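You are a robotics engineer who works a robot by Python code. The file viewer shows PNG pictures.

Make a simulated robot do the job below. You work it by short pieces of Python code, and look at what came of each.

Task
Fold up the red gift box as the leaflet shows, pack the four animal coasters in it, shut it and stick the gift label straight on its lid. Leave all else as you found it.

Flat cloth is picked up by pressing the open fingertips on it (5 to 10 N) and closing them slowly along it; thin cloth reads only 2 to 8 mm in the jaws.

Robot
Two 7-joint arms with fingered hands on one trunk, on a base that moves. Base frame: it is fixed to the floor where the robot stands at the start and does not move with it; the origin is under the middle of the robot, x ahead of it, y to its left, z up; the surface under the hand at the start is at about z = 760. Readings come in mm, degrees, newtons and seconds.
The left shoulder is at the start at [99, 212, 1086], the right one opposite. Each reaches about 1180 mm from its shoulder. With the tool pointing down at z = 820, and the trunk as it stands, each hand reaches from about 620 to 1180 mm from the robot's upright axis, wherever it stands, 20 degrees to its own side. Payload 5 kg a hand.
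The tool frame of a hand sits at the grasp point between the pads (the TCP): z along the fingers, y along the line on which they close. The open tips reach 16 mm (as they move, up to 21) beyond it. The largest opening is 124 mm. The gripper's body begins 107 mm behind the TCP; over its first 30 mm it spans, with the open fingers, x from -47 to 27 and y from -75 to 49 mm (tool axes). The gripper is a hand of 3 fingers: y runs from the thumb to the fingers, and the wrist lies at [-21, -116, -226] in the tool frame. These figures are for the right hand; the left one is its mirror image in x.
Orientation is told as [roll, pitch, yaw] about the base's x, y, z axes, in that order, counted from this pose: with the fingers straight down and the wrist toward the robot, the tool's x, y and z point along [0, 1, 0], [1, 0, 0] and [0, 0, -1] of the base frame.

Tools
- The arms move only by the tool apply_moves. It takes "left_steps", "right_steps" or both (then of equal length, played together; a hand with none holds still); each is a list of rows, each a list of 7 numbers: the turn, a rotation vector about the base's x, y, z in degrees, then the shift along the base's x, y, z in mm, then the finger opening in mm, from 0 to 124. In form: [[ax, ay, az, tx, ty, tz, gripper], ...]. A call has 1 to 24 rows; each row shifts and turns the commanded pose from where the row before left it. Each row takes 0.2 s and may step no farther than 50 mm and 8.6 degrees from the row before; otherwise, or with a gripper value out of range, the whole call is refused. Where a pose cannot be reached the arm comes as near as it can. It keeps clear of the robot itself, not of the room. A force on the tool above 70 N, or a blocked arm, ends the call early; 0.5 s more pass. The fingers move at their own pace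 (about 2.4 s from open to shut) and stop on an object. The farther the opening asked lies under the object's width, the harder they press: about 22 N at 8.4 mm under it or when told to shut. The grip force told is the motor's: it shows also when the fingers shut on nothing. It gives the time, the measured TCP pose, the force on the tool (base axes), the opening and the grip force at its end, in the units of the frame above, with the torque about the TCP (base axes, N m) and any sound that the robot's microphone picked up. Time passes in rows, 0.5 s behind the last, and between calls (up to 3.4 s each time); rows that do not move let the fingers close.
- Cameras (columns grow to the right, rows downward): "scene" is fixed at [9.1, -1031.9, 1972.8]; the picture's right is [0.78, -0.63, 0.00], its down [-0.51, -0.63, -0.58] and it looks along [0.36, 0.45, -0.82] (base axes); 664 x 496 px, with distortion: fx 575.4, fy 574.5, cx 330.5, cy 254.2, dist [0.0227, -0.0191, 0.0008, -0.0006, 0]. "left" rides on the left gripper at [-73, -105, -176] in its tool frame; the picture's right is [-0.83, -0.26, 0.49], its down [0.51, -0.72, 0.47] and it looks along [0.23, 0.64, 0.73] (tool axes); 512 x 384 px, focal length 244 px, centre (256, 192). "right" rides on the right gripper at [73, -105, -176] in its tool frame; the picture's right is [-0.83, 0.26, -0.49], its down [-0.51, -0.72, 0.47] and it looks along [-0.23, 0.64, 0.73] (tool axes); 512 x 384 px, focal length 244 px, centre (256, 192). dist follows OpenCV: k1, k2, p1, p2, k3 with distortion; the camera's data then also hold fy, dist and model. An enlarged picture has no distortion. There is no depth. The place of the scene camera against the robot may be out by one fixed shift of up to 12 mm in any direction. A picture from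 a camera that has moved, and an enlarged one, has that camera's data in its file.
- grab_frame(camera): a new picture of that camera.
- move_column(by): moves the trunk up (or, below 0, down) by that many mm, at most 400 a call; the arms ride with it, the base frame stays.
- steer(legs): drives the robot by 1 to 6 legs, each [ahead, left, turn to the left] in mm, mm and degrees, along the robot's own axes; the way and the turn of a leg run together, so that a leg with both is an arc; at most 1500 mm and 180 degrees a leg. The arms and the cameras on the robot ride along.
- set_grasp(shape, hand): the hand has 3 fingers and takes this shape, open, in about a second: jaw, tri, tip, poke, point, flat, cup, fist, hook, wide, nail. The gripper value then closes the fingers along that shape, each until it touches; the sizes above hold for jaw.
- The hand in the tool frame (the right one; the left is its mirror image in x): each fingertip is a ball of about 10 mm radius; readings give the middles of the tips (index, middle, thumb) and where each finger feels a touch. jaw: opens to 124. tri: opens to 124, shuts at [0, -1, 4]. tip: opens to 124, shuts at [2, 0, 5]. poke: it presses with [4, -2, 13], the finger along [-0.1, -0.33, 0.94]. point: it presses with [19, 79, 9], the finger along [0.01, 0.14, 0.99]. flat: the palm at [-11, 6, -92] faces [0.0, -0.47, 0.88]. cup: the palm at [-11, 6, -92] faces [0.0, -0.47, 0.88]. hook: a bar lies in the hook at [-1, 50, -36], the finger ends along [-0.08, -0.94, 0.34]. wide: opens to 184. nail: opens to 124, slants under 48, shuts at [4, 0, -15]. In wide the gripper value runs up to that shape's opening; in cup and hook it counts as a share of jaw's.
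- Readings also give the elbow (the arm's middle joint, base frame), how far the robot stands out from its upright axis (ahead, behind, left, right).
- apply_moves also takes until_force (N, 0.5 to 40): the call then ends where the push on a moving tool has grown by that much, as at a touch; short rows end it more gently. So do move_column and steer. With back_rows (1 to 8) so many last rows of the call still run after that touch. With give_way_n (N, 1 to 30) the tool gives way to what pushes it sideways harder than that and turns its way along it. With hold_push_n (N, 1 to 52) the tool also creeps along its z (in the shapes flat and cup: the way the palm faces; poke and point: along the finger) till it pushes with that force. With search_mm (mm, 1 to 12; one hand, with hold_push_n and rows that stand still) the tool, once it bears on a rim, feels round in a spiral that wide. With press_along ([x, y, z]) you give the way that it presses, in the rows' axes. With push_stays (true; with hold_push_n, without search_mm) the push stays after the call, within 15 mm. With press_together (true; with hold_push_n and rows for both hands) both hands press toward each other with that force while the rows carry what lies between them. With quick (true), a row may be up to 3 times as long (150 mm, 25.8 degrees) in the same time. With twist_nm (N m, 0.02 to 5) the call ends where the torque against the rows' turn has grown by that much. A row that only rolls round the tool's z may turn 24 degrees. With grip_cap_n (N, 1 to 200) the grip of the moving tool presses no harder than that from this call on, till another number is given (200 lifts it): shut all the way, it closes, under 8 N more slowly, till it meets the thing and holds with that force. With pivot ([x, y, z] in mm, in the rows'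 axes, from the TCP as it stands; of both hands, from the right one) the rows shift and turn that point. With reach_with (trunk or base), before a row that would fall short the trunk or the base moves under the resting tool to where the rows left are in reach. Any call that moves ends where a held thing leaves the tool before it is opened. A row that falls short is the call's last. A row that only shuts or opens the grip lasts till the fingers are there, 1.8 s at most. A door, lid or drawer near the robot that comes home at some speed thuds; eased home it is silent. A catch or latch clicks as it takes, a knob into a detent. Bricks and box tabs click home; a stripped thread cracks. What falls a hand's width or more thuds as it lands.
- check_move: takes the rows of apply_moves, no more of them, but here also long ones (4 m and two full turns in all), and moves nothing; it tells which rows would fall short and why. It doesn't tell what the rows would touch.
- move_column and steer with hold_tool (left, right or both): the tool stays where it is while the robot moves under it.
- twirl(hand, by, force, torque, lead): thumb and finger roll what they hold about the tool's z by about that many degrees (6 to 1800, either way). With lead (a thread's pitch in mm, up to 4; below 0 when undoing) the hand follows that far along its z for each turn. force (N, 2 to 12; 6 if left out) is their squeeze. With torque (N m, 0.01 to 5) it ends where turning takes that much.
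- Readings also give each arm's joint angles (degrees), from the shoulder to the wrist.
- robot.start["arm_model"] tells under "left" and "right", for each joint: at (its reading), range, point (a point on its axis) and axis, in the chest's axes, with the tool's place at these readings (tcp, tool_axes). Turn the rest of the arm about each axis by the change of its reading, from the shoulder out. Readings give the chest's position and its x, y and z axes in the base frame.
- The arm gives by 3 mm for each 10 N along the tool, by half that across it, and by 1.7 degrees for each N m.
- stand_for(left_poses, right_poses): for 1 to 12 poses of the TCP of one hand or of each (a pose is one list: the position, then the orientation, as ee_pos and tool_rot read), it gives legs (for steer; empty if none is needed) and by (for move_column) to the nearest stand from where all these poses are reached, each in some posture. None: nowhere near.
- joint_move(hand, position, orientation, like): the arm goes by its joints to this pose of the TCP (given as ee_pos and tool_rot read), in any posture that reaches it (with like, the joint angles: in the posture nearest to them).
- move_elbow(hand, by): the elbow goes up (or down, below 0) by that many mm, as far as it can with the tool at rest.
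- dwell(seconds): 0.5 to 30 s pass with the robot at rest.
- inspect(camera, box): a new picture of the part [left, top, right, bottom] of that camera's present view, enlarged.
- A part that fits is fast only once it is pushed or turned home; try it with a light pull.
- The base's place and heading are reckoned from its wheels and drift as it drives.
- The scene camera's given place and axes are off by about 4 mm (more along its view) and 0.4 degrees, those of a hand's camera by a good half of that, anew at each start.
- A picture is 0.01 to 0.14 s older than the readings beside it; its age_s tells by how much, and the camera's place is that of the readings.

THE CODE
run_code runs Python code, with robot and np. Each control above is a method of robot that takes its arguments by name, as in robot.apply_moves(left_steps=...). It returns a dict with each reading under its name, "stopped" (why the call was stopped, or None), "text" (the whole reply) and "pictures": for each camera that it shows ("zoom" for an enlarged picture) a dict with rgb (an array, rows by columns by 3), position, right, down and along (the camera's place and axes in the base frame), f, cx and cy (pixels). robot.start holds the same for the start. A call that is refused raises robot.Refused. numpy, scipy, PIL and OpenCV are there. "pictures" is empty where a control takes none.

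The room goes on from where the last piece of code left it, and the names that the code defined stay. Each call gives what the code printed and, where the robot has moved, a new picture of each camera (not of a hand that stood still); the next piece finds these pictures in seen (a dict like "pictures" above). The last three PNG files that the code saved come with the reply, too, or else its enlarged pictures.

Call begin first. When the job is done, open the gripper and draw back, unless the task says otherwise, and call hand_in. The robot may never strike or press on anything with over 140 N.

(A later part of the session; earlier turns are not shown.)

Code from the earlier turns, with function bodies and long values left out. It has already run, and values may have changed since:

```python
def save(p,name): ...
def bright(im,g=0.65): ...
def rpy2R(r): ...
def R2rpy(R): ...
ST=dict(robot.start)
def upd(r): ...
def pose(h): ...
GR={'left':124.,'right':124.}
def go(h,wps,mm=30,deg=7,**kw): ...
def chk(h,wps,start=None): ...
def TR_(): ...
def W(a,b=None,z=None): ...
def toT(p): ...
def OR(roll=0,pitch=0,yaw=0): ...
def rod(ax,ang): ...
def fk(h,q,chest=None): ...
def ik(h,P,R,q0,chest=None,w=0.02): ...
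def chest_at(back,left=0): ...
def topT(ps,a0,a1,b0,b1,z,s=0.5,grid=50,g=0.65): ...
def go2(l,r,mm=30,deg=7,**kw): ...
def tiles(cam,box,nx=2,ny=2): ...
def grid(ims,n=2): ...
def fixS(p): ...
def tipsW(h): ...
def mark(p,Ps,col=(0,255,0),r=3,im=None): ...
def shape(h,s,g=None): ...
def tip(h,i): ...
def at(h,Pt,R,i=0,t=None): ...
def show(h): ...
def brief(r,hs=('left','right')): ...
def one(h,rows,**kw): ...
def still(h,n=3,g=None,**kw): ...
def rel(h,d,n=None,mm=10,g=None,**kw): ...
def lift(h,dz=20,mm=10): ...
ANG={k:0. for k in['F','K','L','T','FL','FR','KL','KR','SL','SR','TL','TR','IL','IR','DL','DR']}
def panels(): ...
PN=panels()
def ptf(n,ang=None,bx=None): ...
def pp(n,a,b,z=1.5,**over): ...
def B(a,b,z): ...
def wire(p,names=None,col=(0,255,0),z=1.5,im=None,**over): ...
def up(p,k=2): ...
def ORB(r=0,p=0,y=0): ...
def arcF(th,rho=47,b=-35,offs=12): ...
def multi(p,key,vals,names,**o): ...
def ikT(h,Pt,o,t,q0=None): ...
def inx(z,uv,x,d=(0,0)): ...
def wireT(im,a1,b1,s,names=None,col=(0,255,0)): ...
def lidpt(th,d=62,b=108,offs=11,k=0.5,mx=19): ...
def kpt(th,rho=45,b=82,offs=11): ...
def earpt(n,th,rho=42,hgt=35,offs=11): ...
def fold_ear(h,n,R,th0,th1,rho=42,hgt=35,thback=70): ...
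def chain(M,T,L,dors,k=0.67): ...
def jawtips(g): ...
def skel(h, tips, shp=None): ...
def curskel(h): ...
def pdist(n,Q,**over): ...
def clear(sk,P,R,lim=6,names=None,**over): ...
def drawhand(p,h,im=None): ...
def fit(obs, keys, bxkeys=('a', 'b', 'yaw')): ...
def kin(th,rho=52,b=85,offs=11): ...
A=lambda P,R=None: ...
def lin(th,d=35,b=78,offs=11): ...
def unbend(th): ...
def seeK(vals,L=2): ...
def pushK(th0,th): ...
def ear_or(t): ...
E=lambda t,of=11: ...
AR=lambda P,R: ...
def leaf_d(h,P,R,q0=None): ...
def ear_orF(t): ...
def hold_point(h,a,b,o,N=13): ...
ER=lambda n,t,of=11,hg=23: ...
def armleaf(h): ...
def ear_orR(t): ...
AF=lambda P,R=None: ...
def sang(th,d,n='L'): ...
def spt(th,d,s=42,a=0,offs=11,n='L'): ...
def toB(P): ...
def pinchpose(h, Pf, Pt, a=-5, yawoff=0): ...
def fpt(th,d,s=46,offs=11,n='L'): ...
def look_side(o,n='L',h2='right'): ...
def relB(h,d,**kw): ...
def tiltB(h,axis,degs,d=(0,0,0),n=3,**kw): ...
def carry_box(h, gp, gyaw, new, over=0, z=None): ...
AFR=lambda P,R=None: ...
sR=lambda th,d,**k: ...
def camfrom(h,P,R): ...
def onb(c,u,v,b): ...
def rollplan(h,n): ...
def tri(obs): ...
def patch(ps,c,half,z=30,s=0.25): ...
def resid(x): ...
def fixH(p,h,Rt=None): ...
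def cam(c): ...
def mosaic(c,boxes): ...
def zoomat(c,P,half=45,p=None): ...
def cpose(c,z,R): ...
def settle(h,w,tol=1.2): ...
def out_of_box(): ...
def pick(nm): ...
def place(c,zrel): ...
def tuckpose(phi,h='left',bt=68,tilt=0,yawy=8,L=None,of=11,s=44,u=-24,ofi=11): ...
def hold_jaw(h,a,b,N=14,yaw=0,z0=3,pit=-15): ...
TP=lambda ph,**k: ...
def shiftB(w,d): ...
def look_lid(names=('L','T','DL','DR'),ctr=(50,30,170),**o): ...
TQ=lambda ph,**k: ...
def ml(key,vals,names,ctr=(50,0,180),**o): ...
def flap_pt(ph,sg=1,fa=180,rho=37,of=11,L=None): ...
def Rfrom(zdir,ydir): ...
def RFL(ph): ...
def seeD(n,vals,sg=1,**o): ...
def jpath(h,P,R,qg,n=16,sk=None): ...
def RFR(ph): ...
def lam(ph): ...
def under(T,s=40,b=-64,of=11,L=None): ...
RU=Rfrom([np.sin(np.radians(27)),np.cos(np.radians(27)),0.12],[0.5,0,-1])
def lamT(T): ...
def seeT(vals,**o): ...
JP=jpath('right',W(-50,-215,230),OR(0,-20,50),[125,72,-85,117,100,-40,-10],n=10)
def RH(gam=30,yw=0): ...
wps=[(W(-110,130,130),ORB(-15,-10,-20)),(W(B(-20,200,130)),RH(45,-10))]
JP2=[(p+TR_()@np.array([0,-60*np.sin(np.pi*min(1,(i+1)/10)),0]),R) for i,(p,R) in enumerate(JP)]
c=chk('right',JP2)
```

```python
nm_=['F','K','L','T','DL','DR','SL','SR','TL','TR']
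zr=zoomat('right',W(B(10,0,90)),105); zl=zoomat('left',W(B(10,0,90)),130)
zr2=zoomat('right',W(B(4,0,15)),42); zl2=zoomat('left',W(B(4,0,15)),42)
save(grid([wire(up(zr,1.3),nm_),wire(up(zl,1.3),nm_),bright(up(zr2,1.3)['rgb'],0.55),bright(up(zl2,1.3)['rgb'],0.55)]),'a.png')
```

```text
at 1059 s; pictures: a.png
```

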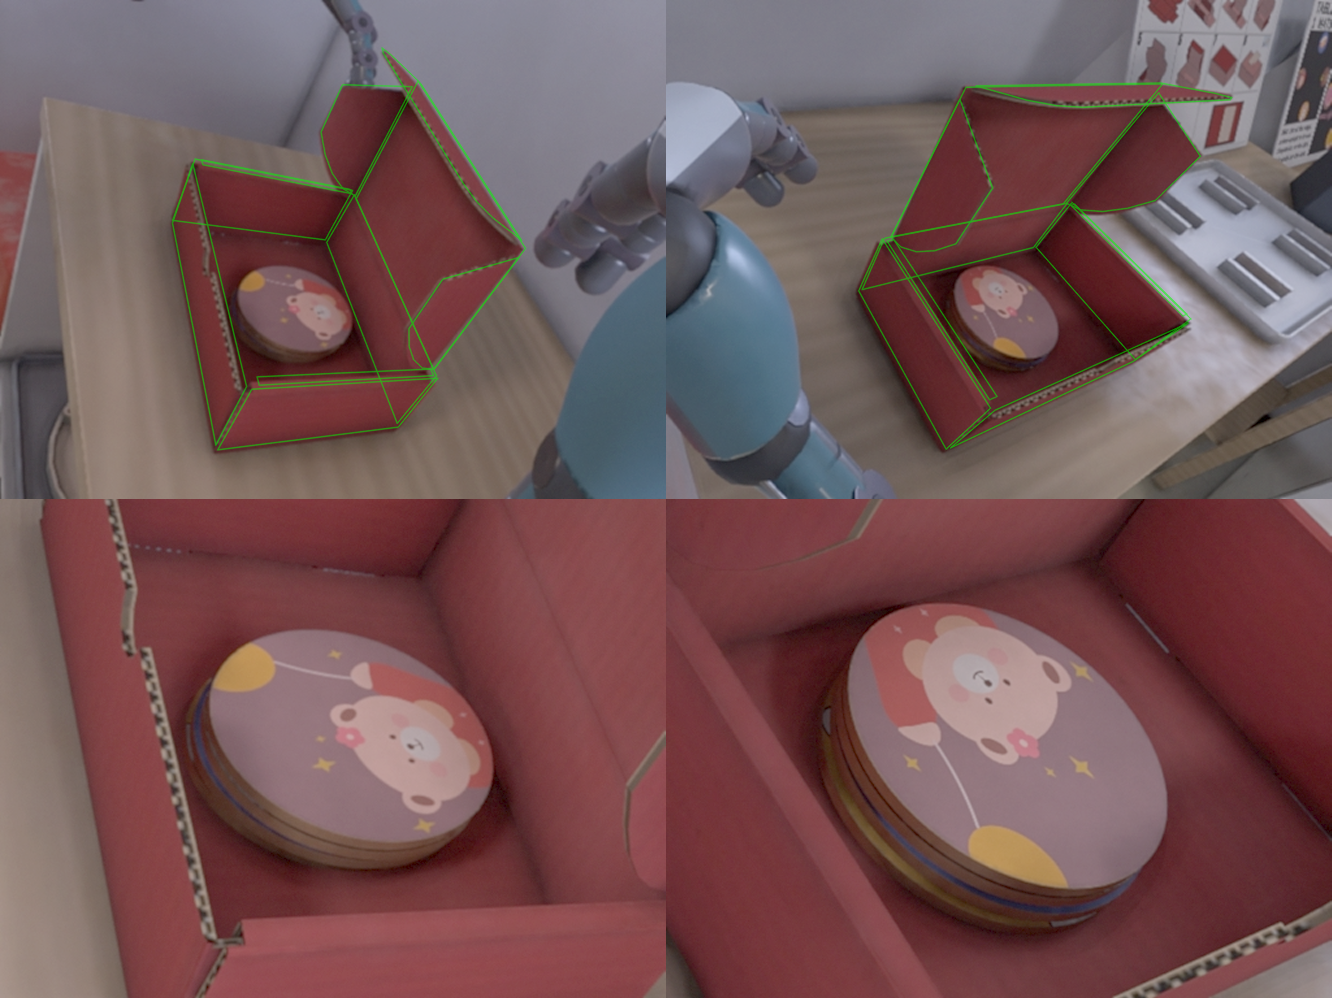

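```python
ANG['F']=88
SKW=skel('left',[[-8,79,-2],[16,80,0],[0,-81,-1]])
for gam in (25,35):
    R=RH(gam); P=W(B(0,90,30)); q,e,mg=ik('left',P,R,np.array(ST['left_joint angles'])); pts=fk('left',q)[2]
    print(gam,round(e),round(mg),q.round(0),toT(pts[3]).round(0),toT(pts[5]).round(0),clear(SKW,P,R,25))
def jt(g): return np.array([-3.7,10+g/2,5.]),np.array([0,-10.5-g/2,3.8])
def lidpose(lm,r,pit,g,b=-10,yaw=0,of=11):
    R=ORB(0,pit,yaw); tf,_=jt(g); Pt=pp('L',129+r,b,1.5-of,L=lm)
    return (W(Pt)-R@tf,R,g)
q=np.array([121.6,43.2,-102.8,129.1,25.2,-72.7,88.9])
for lm,r_,pit,g in [(-5,108,0,124),(2,108,0,124),(15,106,0,124),(30,100,0,124),(45,92,-3,110),(56,85,-6,100)]:
    w=lidpose(lm,r_,pit,g); q,e,mg=ik('right',w[0],w[1],q); pts=fk('right',q)[2]
    print(lm,toB(toT(w[0])).round(0),round(e),round(mg),q.round(0),toT(pts[3]).round(0),toT(pts[5]).round(0),clear(skel('right',jawtips(g)),w[0],w[1],15,L=lm),'tucktip',toB(pp('T',313,0,L=lm)).round(0))
for lm in (56,58,60,62,64,66,68,70,75,80):
    print(lm,[ (T,toB(pp('T',313,0,0,L=lm,T=T)).round(0)[[0,2]].tolist()) for T in (68,95,100,104,108)])
print(toB(pp('F',-129,0,3)))
```

```text
25 0 39 [ 71.  49. -43. 105.  84. -30.  47.] [-467.  570.   68.] [-105.  317.  106.] {'thb3-F': -8, 'thb2-SL': -8, 'thb3-SL': -8, 'thb3-FL': -7, 'thb2-FL': -6, 'thb2-F': -5, 'idx2-K': -3, 'idx3-K': -3, 'idx2-SL': -3, 'idx2-KL': -2, 'idx3-KL': -2, 'idx3-SL': -2, 'mid3-K': 1, 'thb3-IL': 1, 'thb2-IL': 3, 'mid3-KL': 4, 'mid3-SL': 4, 'idx3-IL': 4, 'idx2-IL': 5, 'mid3-tab': 6, 'mid3-B': 9, 'idx2-L': 9, 'idx3-L': 9, 'mid2-SL': 9, 'thb2-TL': 9, 'mid3-IL': 9, 'mid2-K': 10, 'mid2-KL': 10, 'idx2-TL': 10, 'idx2-DL': 10, 'idx3-DL': 11, 'idx1-SL': 12, 'thb3-TL': 12, 'idx3-TL': 13, 'mid2-tab': 13, 'idx1-KL': 14, 'idx1-K': 15, 'idx1-TL': 15, 'mid2-IL': 18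, 'mid2-B': 20, 'thb3-tab': 20, 'thb3-B': 21, 'idx1-IL': 21, 'idx1-DL': 21, 'idx1-L': 22, 'thb1-SL': 22, 'thb1-TL': 23, 'thb1-FL': 25}
35 0 37 [ 76.  50. -47. 107.  72. -37.  56.] [-449.  575.   90.] [-105.  301.  142.] {'thb2-SL': -10, 'thb3-SL': -10, 'thb3-F': -9, 'thb2-FL': -9, 'thb3-FL': -9, 'thb2-F': -8, 'idx2-K': -5, 'idx3-K': -4, 'idx2-KL': -4, 'idx2-SL': -4, 'idx3-KL': -2, 'idx3-SL': -2, 'thb2-IL': 0, 'thb3-IL': 0, 'mid3-K': 1, 'thb2-TL': 2, 'idx2-IL': 3, 'idx3-IL': 3, 'idx2-L': 4, 'mid3-KL': 4, 'mid3-SL': 4, 'idx2-TL': 4, 'idx2-DL': 5, 'idx3-L': 6, 'idx1-SL': 6, 'mid3-tab': 7, 'idx1-KL': 8, 'thb3-TL': 8, 'idx1-TL': 8, 'mid3-IL': 8, 'idx3-DL': 8, 'idx1-K': 9, 'mid2-SL': 9, 'mid3-B': 10, 'mid2-K': 10, 'mid2-KL': 10, 'idx3-TL': 11, 'idx1-DL': 14, 'idx1-L': 15, 'idx1-IL': 15, 'thb1-SL': 16, 'thb1-TL': 17, 'mid2-IL': 18, 'mid2-tab': 18, 'thb1-FL': 20, 'thb3-B': 21, 'thb3-tab': 21, 'thb1-F': 22, 'mid2-B': 23, 'thb1-IL': 25}
-5 [ 19.  -6. 177.] 0 28 [129.  34. -85. 107.  59. -87.  76.] [-250. -428.  356.] [-99. -14. 403.] {'idx2-L': -11, 'idx3-L': -11, 'idx2-T': -11, 'idx3-T': -9, 'mid3-L': 0, 'mid2-L': 2, 'mid2-T': 3, 'mid3-T': 3, 'idx1-T': 6} tucktip [ 33.  -0. 221.]
2 [  6.  -6. 179.] 0 28 [130.  34. -85. 109.  59. -87.  78.] [-252. -432.  360.] [-112.  -14.  405.] {'idx2-L': -9, 'idx3-L': -9, 'idx2-T': -8, 'idx3-T': -7, 'mid3-L': 0, 'mid2-L': 5, 'mid2-T': 6, 'mid3-T': 6, 'idx1-T': 10} tucktip [ 14.  -0. 216.]
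15 [-18.  -6. 177.] 0 27 [131.  35. -86. 113.  60. -88.  80.] [-256. -438.  365.] [-136.  -13.  402.] {'idx2-L': -4, 'idx3-L': -4, 'idx2-T': -3, 'idx3-T': -3, 'mid3-L': 0, 'mid2-L': 10, 'mid3-T': 10, 'mid2-T': 11, 'idx1-T': 15} tucktip [-18.  -0. 200.]
30 [-42.  -6. 165.] 0 26 [131.  36. -87. 117.  59. -89.  83.] [-259. -443.  363.] [-160.  -12.  390.] {'idx3-L': 0, 'mid3-L': 0, 'idx2-L': 2, 'idx2-T': 4, 'idx3-T': 5, 'mid2-L': 14} tucktip [-50.   0. 174.]
45 [-53.  -6. 142.] 0 24 [129.  36. -89. 120.  53. -89.  87.] [-260. -447.  348.] [-182.  -11.  362.] {'idx3-L': 0, 'mid3-L': 0, 'idx2-L': 10} tucktip [-74.   0. 140.]
56 [-56.  -6. 124.] 0 22 [126.  36. -89. 122.  48. -89.  88.] [-261. -449.  330.] [-196.  -10.  336.] {'idx3-L': 0, 'mid3-L': 0, 'idx2-L': 15} tucktip [-86.   0. 111.]
56 [(68, [-86.0, 113.0]), (95, [-69.0, 94.0]), (100, [-65.0, 91.0]), (104, [-61.0, 90.0]), (108, [-58.0, 88.0])]
58 [(68, [-88.0, 107.0]), (95, [-70.0, 89.0]), (100, [-65.0, 87.0]), (104, [-62.0, 85.0]), (108, [-58.0, 84.0])]
60 [(68, [-89.0, 102.0]), (95, [-70.0, 84.0]), (100, [-66.0, 82.0]), (104, [-62.0, 81.0]), (108, [-59.0, 80.0])]
62 [(68, [-90.0, 96.0]), (95, [-71.0, 80.0]), (100, [-66.0, 78.0]), (104, [-63.0, 76.0]), (108, [-59.0, 75.0])]
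64 [(68, [-91.0, 91.0]), (95, [-71.0, 75.0]), (100, [-67.0, 73.0]), (104, [-63.0, 72.0]), (108, [-59.0, 71.0])]
66 [(68, [-92.0, 85.0]), (95, [-71.0, 70.0]), (100, [-67.0, 68.0]), (104, [-63.0, 67.0]), (108, [-59.0, 66.0])]
68 [(68, [-93.0, 80.0]), (95, [-71.0, 65.0]), (100, [-67.0, 63.0]), (104, [-63.0, 63.0]), (108, [-59.0, 62.0])]
70 [(68, [-93.0, 74.0]), (95, [-71.0, 60.0]), (100, [-67.0, 59.0]), (104, [-63.0, 58.0]), (108, [-59.0, 57.0])]
75 [(68, [-93.0, 60.0]), (95, [-70.0, 48.0]), (100, [-66.0, 47.0]), (104, [-62.0, 47.0]), (108, [-58.0, 46.0])]
80 [(68, [-92.0, 46.0]), (95, [-68.0, 36.0]), (100, [-63.0, 36.0]), (104, [-60.0, 36.0]), (108, [-56.0, 36.0])]
[-68.2   0.   66. ]
at 1059 s; pictures: none, as the robot has not moved
```

```python
R=RH(27)
wps=[(W(B(0,185,70)),R),(W(B(0,135,45)),R),(W(B(0,93,31)),R)]
c=chk('left',wps); print(c[:100])
r=go('left',wps[:2],mm=12,quiet=True); r=go('left',wps[2:],mm=5,until_force=2.5)
r=still('left',3,g=150,grip_cap_n=12,quiet=True)
r=still('left',6,g=120); print([toB(toT(x)).round(1) for x in tipsW('left')])
zr=zoomat('right',W(B(10,0,90)),105); zs=zoomat('scene',W(B(0,40,70)),55)
save(grid([wire(up(zr,1.3),nm_),wire(zs,nm_)]),'a.png')
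def tk(lm,T,s=33,r=82,b=0,of=10.5):
    Pt=pp('T',258+s,b,1.5-of,L=lm,T=T); Pf=pp('L',129+r,b,1.5-11,L=lm); d=toB(Pf)-toB(Pt); D=np.hypot(d[0],d[2]); g=D-20.5
    pit=-np.degrees(np.arctan2(d[2],d[0]))-np.degrees(1.2/D); R=ORB(0,pit,0); _,tt=jt(g)
    return (W(Pt)-R@tt,R,round(float(g),1))
for lm,T in [(58,55),(59,68),(60,80),(61,95),(62,108),(68,108),(72,106)]:
    w=tk(lm,T); q,e,mg=ik('right',w[0],w[1],q)
    print(lm,T,toB(toT(w[0])).round(0),R2rpy(TR_().T@w[1]),w[2],round(e),round(mg),clear(skel('right',jawtips(w[2])),w[0],w[1],10,L=lm,T=T))
```

```text
every row is in reach
left fingertips at the last pose, as now bent (base frame): [[671.0, -36.0, 80
left: T[  2.3 103.   32.3] rotT[-63.    0.3  -1.9] F_T[-0.2 -0.3 -0.6] w164.2 gf0.0 tips[[94.7, 105.4, 43.3], [94.9, 115.4, 20.8], [-91.5, 114.4, 37.7]] touchNone

left: T[  2.4 102.6  33.3] rotT[-63.    0.6  -1.8] F_T[0.1 1.1 0.5] w137.5 gf11.8 tips[[79.5, 95.9, 41.2], [78.0, 104.8, 18.1], [-73.5, 105.5, 34.2]] touch[[-11.8, 68.0, -16.4], [15.3, 67.8, 1.6], [-0.5, -68.2, -5.7]]

[array([77. , 89.3, 41.2]), array([75.1, 98.2, 18.1]), array([-76.3,  92.9,  34.2])]
58 55 [-35.  -0. 132.] [ 0.   8.9 -2.2] 62.0 0 28 {'thb3-T': -1, 'idx3-L': 0, 'mid3-L': 0}
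59 68 [-35.   0. 127.] [ 0.   2.4 -2.2] 59.9 0 28 {'thb3-T': -1, 'idx3-L': 0, 'mid3-L': 0}
60 80 [-35.   0. 122.] [-0.  -3.5 -2.2] 57.0 0 26 {'thb3-T': -1, 'idx3-L': 0, 'mid3-L': 0}
61 95 [-34.  -0. 116.] [  0.  -10.6  -2.2] 52.3 0 23 {'thb3-T': -1, 'idx3-L': 0, 'mid3-L': 0}
62 108 [-32.   0. 112.] [  0.  -16.6  -2.2] 47.2 0 21 {'thb3-T': -1, 'idx3-L': 0, 'mid3-L': 0}
68 108 [-36.   0. 101.] [  0.  -22.6  -2.2] 47.2 0 18 {'thb3-T': -1, 'idx3-L': 0, 'mid3-L': 0, 'thb3-F': 8}
72 106 [-39.  -0.  94.] [ -0.  -25.9  -2.2] 48.1 0 17 {'thb3-F': -1, 'thb3-T': -1, 'idx3-L': 0, 'mid3-L': 0}
at 1068 s; pictures: scene, right, left, a.png
```

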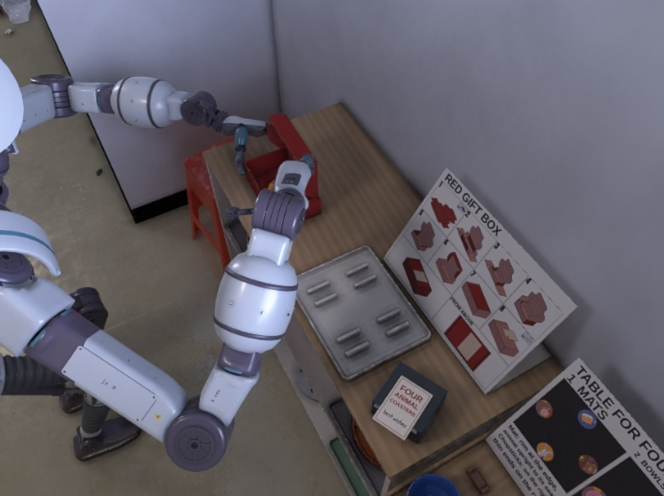

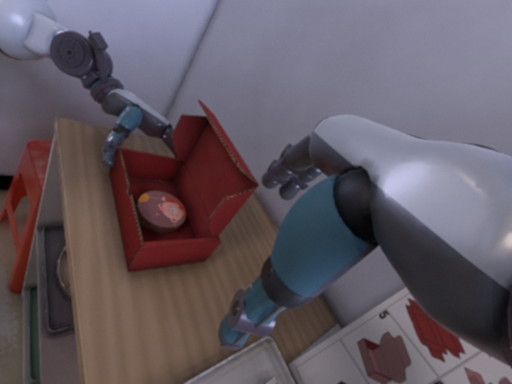

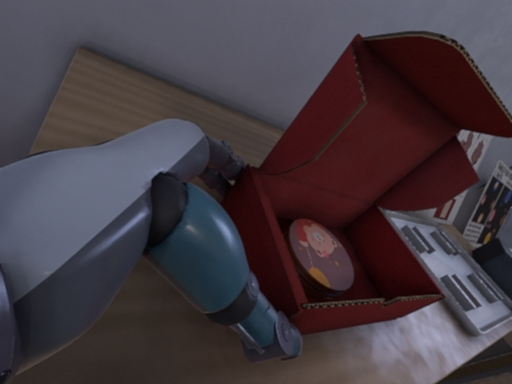

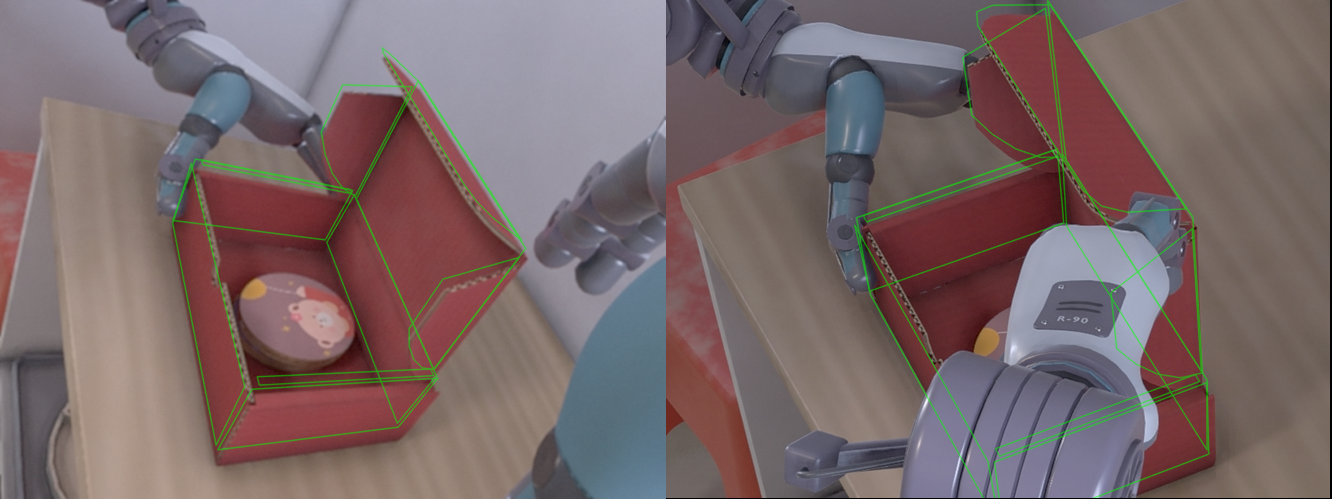

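```python
zr_=up(zr,1.3)
obs=[(zr_,'F',-129,-104,252,402),(zr_,'F',-129,104,196,167),(zr_,'B',-68,-109,218,463),(zr_,'B',68,-109,400,440),(zr_,'L',258,-98,525,258),(zr_,'L',258,98,414,92),(zs,'B',68,-109,1215-666,464),(zs,'F',-129,104,866-666,226)]
fit(obs,['L'])
wps=[(W(-20,-120,290),OR(0,-5,25)),]
w=lidpose(-8,116,5,124,b=30); w1=(w[0]+[0,0,65],w[1],124)
wps+=[w1,w]
sk=curskel('right')
for x in wps: print(toT(x[0]).round(0),clear(sk,x[0],x[1],20))
for f in np.linspace(0,1,6):
    P=wps[0][0]*(1-f)+wps[1][0]*f; print(clear(sk,P,wps[1][1],20),end=' ')
c=chk('right',wps); print(c[:200])
save(grid([wire(up(zr,1.3),nm_),wire(zs,nm_)]),'a.png')
```

```text
{'a': np.float64(0.7), 'b': np.float64(1.0), 'yaw': np.float64(-3.1), 'L': np.float64(6.0)} [-2.6 -3.   1.1  2.1 -0.   0.2  2.4 -0.4 -1.1 -0.4  2.4 -5.2  1.9  1.9 -1.1  3. ]
[ -20. -120.  290.] {}
[ 29.  33. 255.] {}
[ 29.  33. 190.] {}
{} {} {} {} {} {} every row is in reach
right fingertips at the last pose, as now bent (base frame): [[665.0, -102.0, 939.0], [659.0, -124.0, 938.0], [524.0, -77.0, 954.0]]
at 1068 s; pictures: scene, a.png
```

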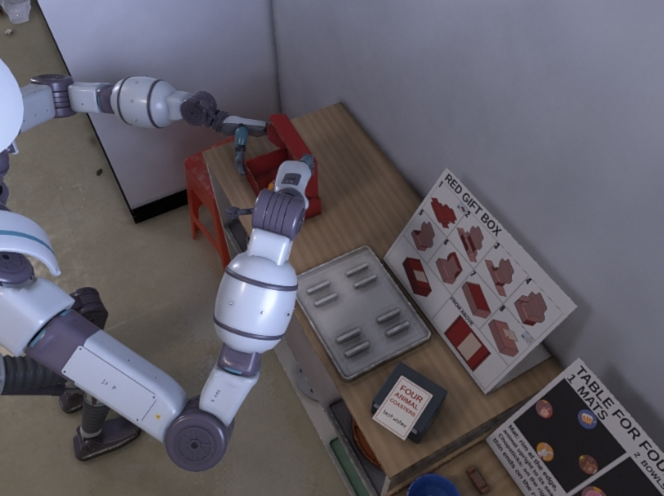

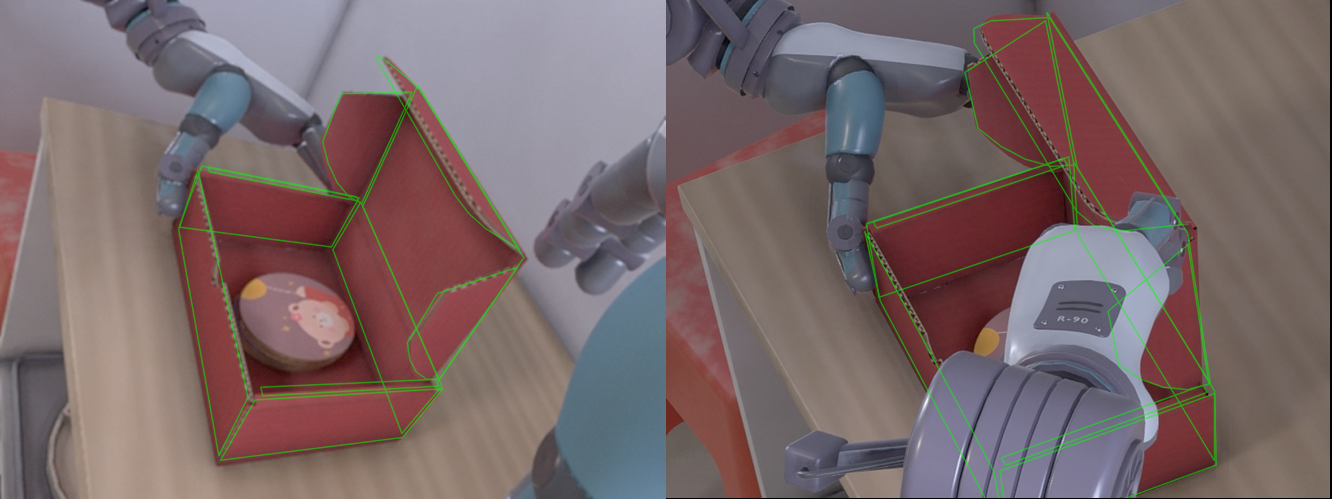

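```python
ANG['L']=4
r=still('left',4,g=150,quiet=True)
r=go('left',[(W(B(0.5,90,31)),RH(25))],mm=3,until_force=2.5)
r=still('left',6,g=120,grip_cap_n=14); print([toB(toT(x)).round(1) for x in tipsW('left')])
zr=zoomat('right',W(B(10,0,90)),105); zs=zoomat('scene',W(B(0,40,70)),55)
save(grid([wire(up(zr,1.3),nm_),wire(zs,nm_)]),'a.png')
```

```text
left: T[ 5.2 92.1 29.6] rotT[-64.9  -0.4  -2.8] F_T[-1.  -0.3  0.1] w150.3 gf0.0 tips[[88.6, 87.7, 40.6], [90.2, 96.7, 17.9], [-79.1, 100.9, 31.2]] touchNone

left: T[ 5.3 92.4 29.6] rotT[-65.2  -0.2  -3.5] F_T[-0.6  0.7 -1. ] w138.2 gf14.4 tips[[83.7, 85.4, 37.5], [82.1, 92.3, 16.1], [-69.3, 98.3, 29.8]] touch[[-11.6, 69.7, -19.8], [15.5, 67.8, 1.5], [-0.7, -66.5, -12.1]]

[array([78.3, 88.8, 37.5]), array([76.3, 95.6, 16.1]), array([-75.1,  93.3,  29.8])]
at 1073 s; pictures: scene, left, a.png
```

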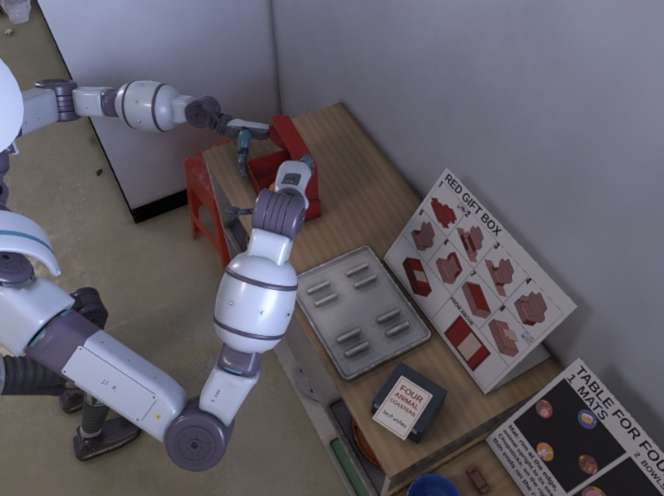

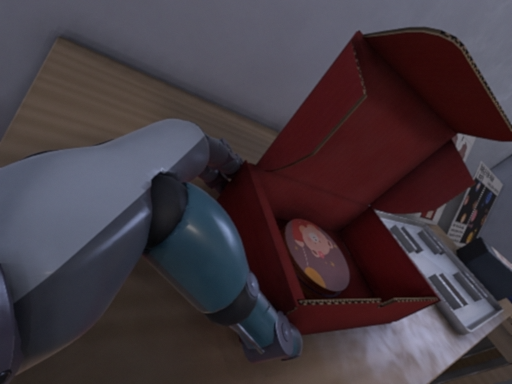

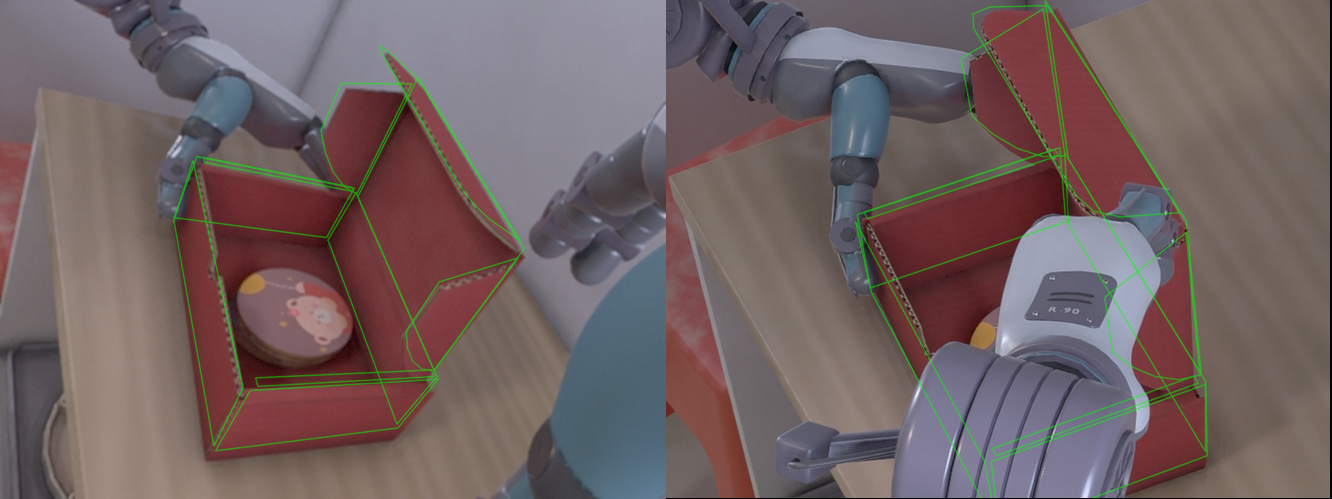

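```python
zr_=up(zr,1.3)
obs=[(zr_,'F',-129,-104,242,396),(zr_,'F',-129,104,196,165),(zr_,'B',-68,-109,207,459),(zr_,'B',68,-109,394,440),(zs,'B',68,-109,1205-666,468),(zs,'F',-129,104,866-666,222)]
fit(obs,[])
i0=grid([wire(up(zr,1.3),nm_),wire(zs,nm_)])
w=lidpose(-8,116,5,124,b=30); wps=[(W(-20,-120,290),OR(0,-5,25)),(w[0]+[0,0,65],w[1],124),w]
r=go('right',wps[:2],mm=18,quiet=True); r=go('right',wps[2:],mm=8,until_force=2)
if not r['stopped']:
    for lm,r_,pit in [(5,115,5),(15,112,3),(30,103,0)]:
        r=go('right',[lidpose(lm,r_,pit,124,b=30)],mm=4,until_force=10)
        if r['stopped']: break
def seeL(lm,T=None,ctr=(0,0,90)):
    o=dict(L=lm); 
    if T is not None: o['T']=T
    zs=zoomat('scene',W(B(*ctr)),55); return [wire(zs,nm_,**o),wire(up(cam('left'),1.3),nm_,**o),wire(up(cam('right'),1.3),nm_,**o)]
save(i0,'a.png'); save(grid(seeL(30)),'b.png')
```

```text
{'a': np.float64(0.1), 'b': np.float64(-4.7), 'yaw': np.float64(-5.0)} [-2.9 -1.9  1.3 -0.7  0.1  0.5  2.5 -0.3  2.3  0.9 -2.3  1. ]
right: T[ 32.3  26.7 189. ] rotT[-0.4  5.  -5. ] F_T[-0.7 -0.1  0.5] w121.2 gf0.0 tips[[103.4, 29.0, 179.2], [101.6, 5.1, 177.9], [-39.1, 32.0, 193.4]] touchNone

right: T[  4.2  31.3 194.9] rotT[ 0.2  4.7 -5. ] F_T[-0.3  0.1  0.4] w121.2 gf0.0 tips[[75.4, 33.6, 185.6], [73.5, 9.7, 184.0], [-67.2, 36.6, 198.9]] touchNone

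right: T[-17.7  28.3 187.4] rotT[-0.1  3.5 -5. ] F_T[ 1.2  0.8 -0.3] w121.3 gf0.1 tips[[54.1, 30.5, 179.4], [52.0, 7.2, 178.5], [-89.2, 33.6, 189.9]] touch[[9.2, 61.6, 4.2], None, None]

right: T[-40.8  33.3 167.4] rotT[ 0.2 -0.4 -5.4] F_T[ 2.6 -0.8  4.3] w120.9 gf0.2 tips[[24.4, 34.7, 162.4], [29.2, 11.7, 163.2], [-112.2, 39.1, 165.0]] touch[[7.5, 58.8, 8.0], None, None]
at 1086 s; pictures: scene, right, a.png, b.png
```

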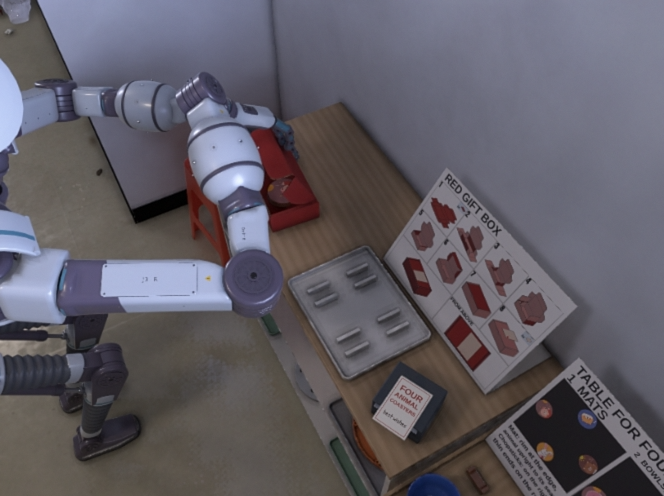

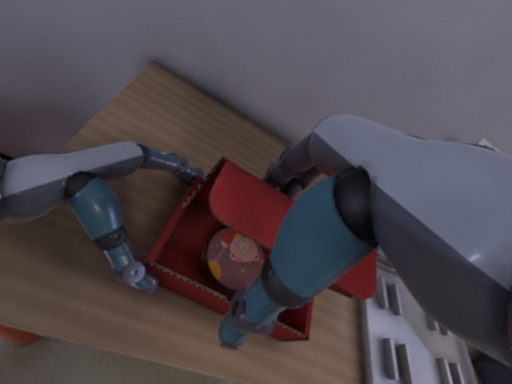

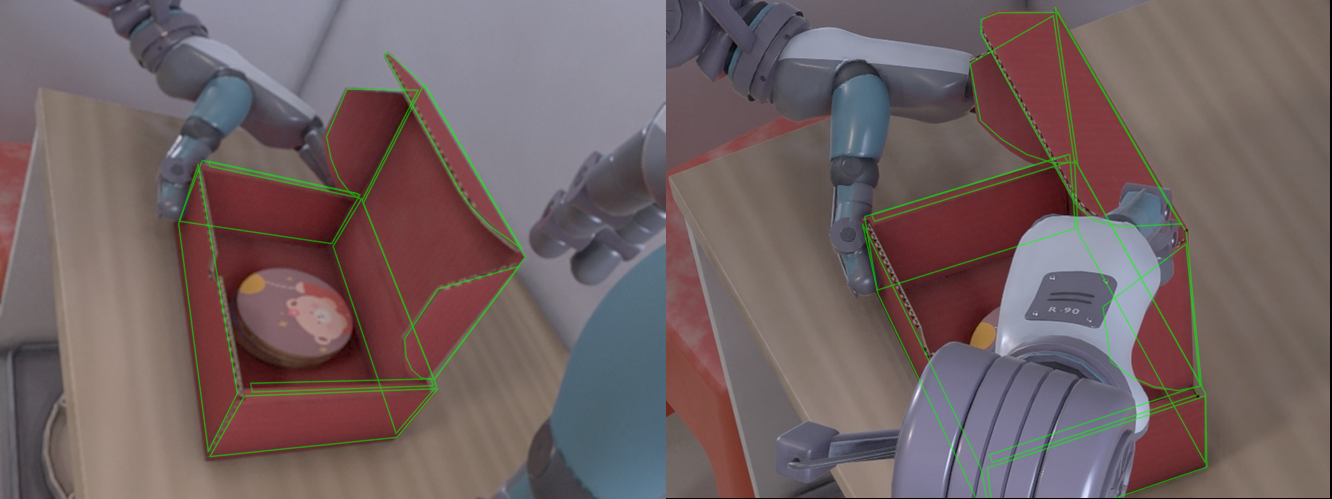

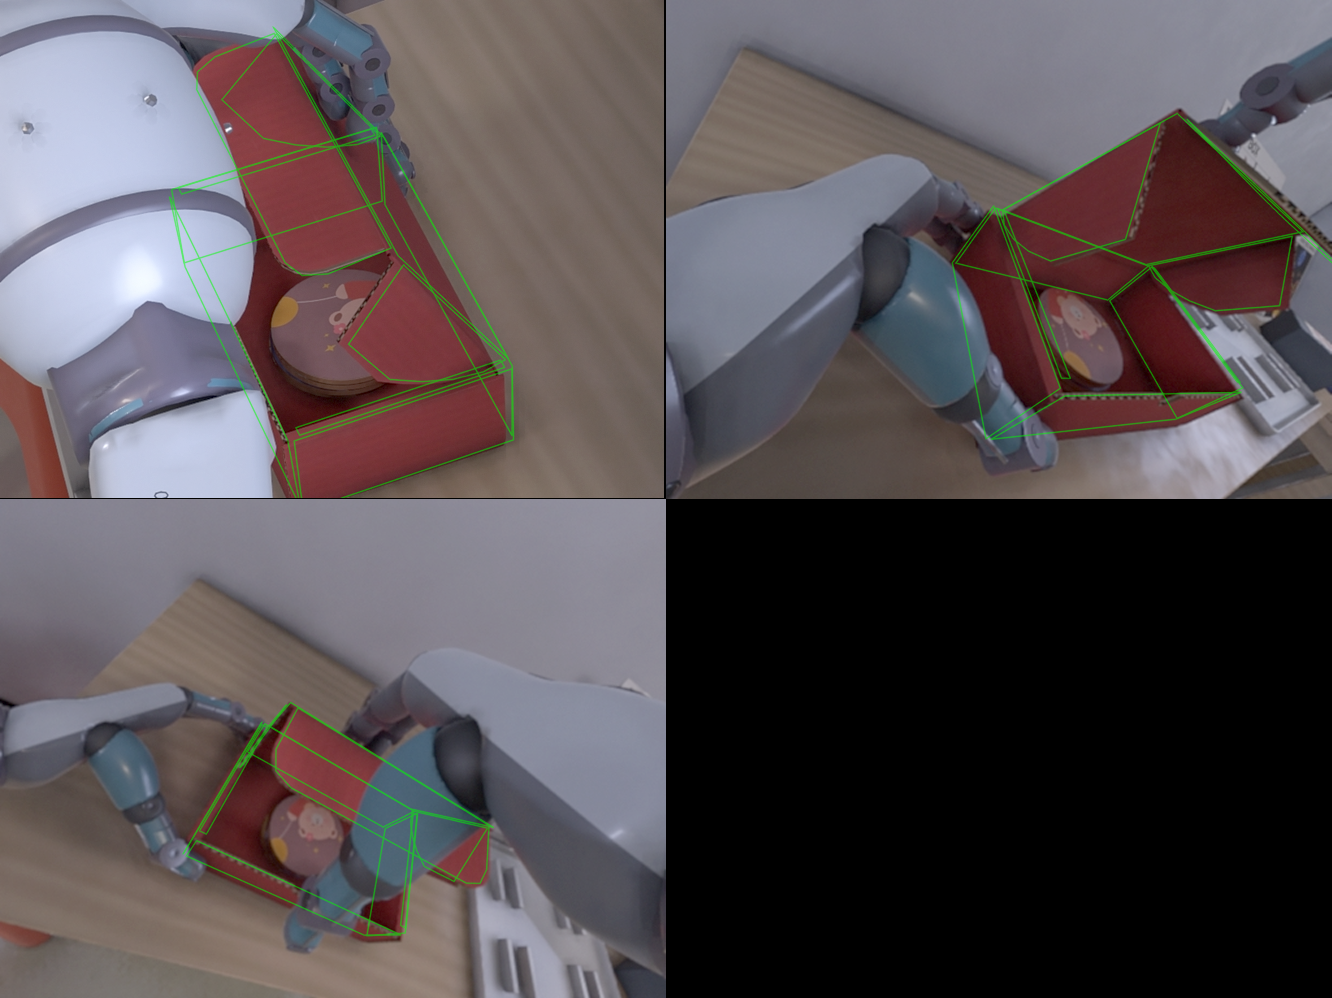

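```python
r=go('right',[lidpose(36,98,-1,124,b=30)],mm=3,until_force=6)
r=go('right',[lidpose(42,94,-2,124,b=30)],mm=3,until_force=6)
def flapz():
    return [bright(x['rgb'],0.55) for x in (zoomat('scene',W(B(25,-98,70)),22),up(zoomat('left',W(B(25,98,70)),60),1.3),up(zoomat('left',W(B(25,-98,70)),45),1.3),up(zoomat('right',W(B(25,98,70)),45),1.3))]
save(grid(flapz()),'a.png'); save(grid(seeL(42)),'b.png')
```

```text
right: T[-44.8  34.6 161.3] rotT[ 0.3 -1.5 -5.3] F_T[ 4.4 -1.9  3.4] w121.2 gf0.0 tips[[19.2, 35.9, 157.3], [25.3, 13.1, 158.5], [-116.2, 40.3, 157.5]] touch[[8.3, 56.9, 8.2], None, None]
stopped in row 5 (right hand): the force on the tool changed by as much as was asked; the commanded pose now lies on the row's line, as far along as the tool got
right: T[-48.3  32.7 154.7] rotT[-0.2 -1.8 -4.8] F_T[ 2.9 -1.1  0.7] w122.2 gf0.2 tips[[8.9, 36.5, 148.3], [22.0, 11.8, 152.4], [-119.7, 37.8, 150.6]] touch[[9.3, 50.2, 12.3], None, None]
stopped in row 6 (right hand): the force on the tool changed by as much as was asked; the commanded pose now lies on the row's line, as far along as the tool got
at 1090 s; pictures: scene, right, a.png, b.png
```

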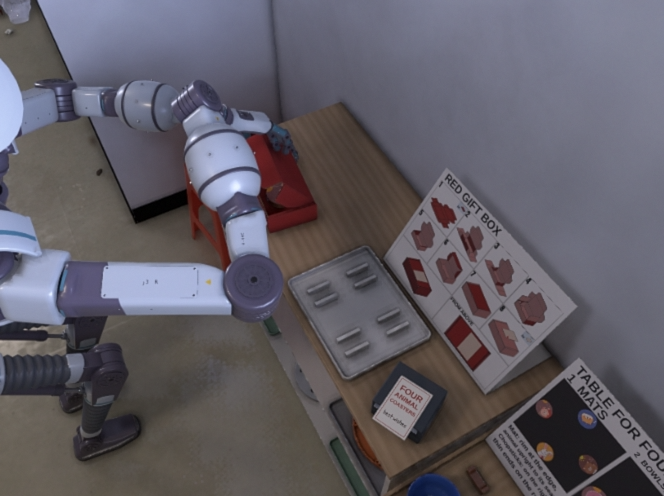

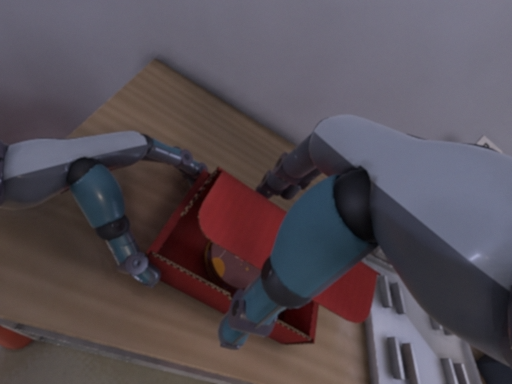

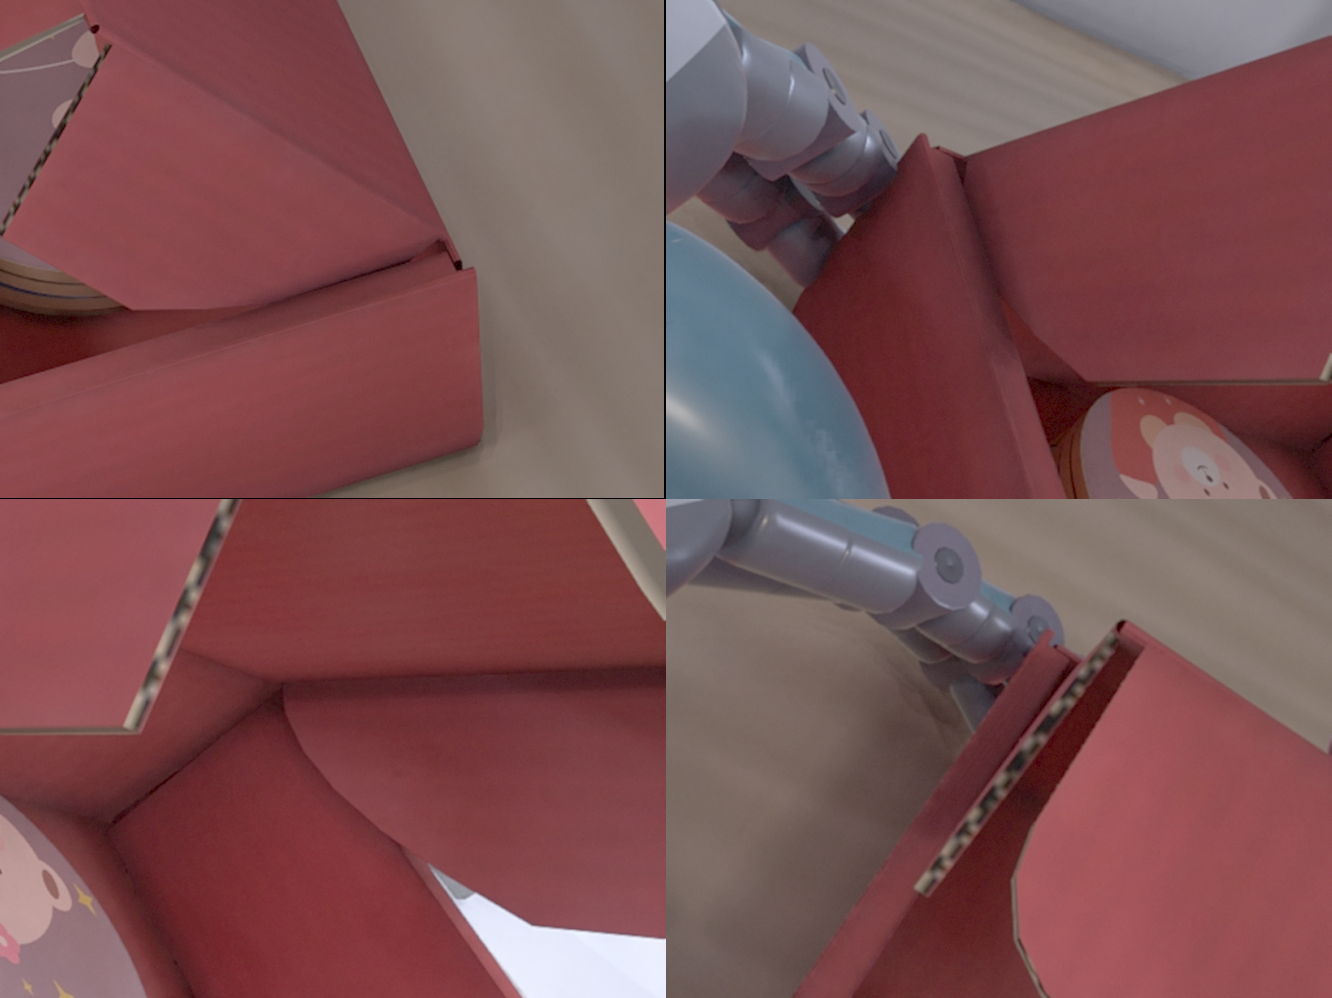

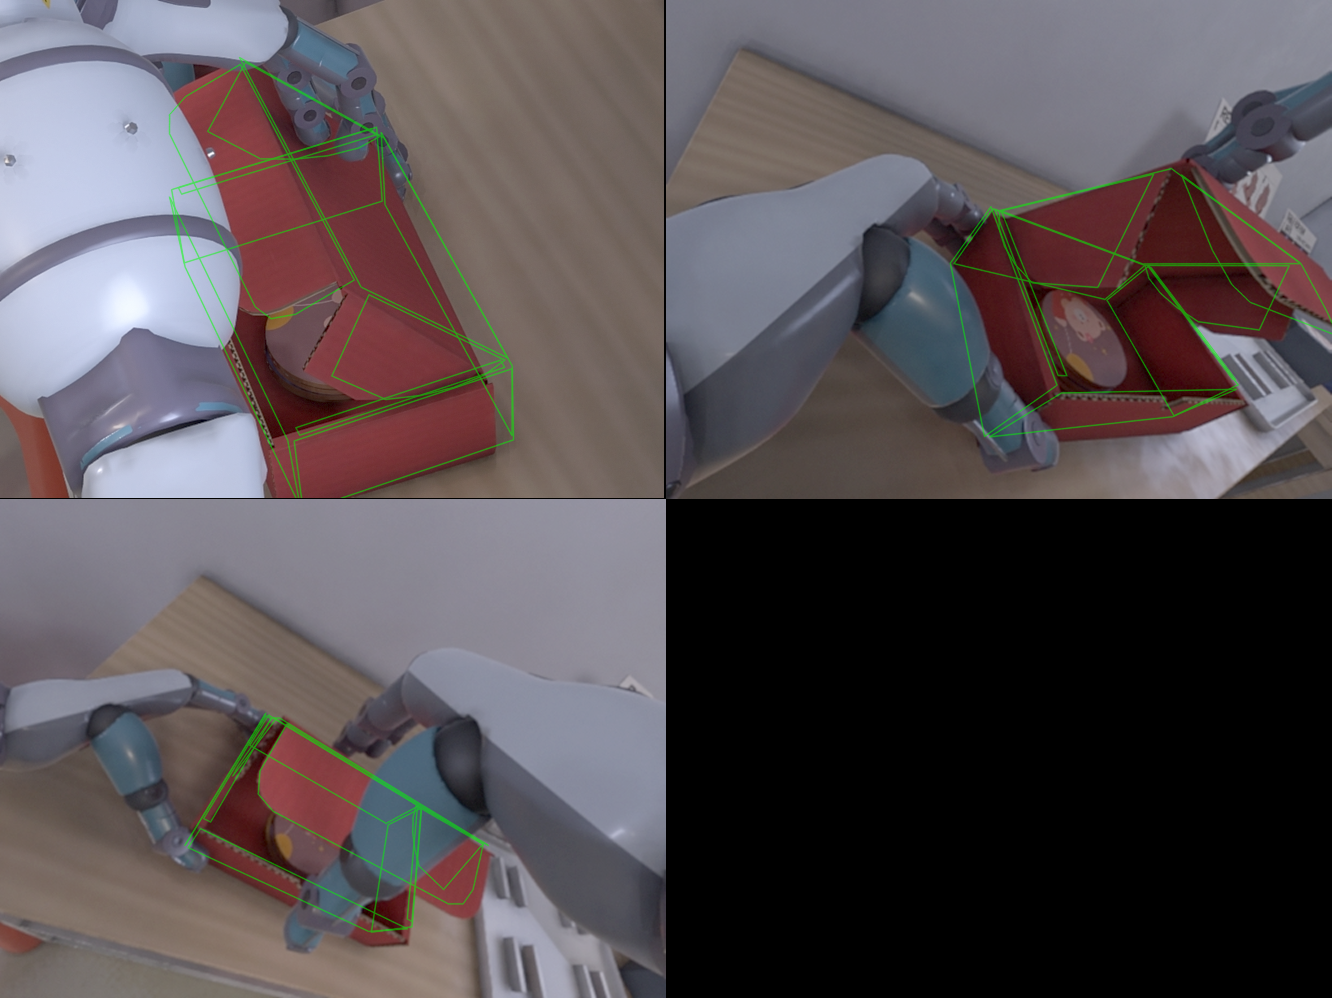

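```python
r=upd(robot.dwell(seconds=0.5)); brief(r)
zs=zoomat('scene',W(B(0,-40,70)),42); pl=up(cam('left'),1.3); pr=zoomat('right',W(B(-20,30,70)),120); pr=up(pr,1.3)
save(grid([zs,pl,pr]),'a.png')
```

```text
left: T[ 4.4 91.6 31. ] rotT[-65.2  -0.2  -3.6] F_T[-0.8 -0.8  0.6] w137.1 gf13.7 tips[[80.0, 83.9, 38.2], [78.6, 90.8, 16.6], [-71.4, 97.5, 30.8]] touch[[-8.1, 68.2, -13.6], [14.3, 67.2, 2.8], [-0.7, -68.2, -13.0]]
right: T[-49.6  33.1 154. ] rotT[-0.4 -1.3 -4.8] F_T[ 0.9 -0.   1.4] w120.0 gf0.1 tips[[15.5, 36.0, 150.1], [20.7, 12.2, 151.1], [-121.0, 38.2, 150.5]] touch[[8.7, 57.5, 9.0], None, None]
at 1090 s; pictures: scene, a.png
```

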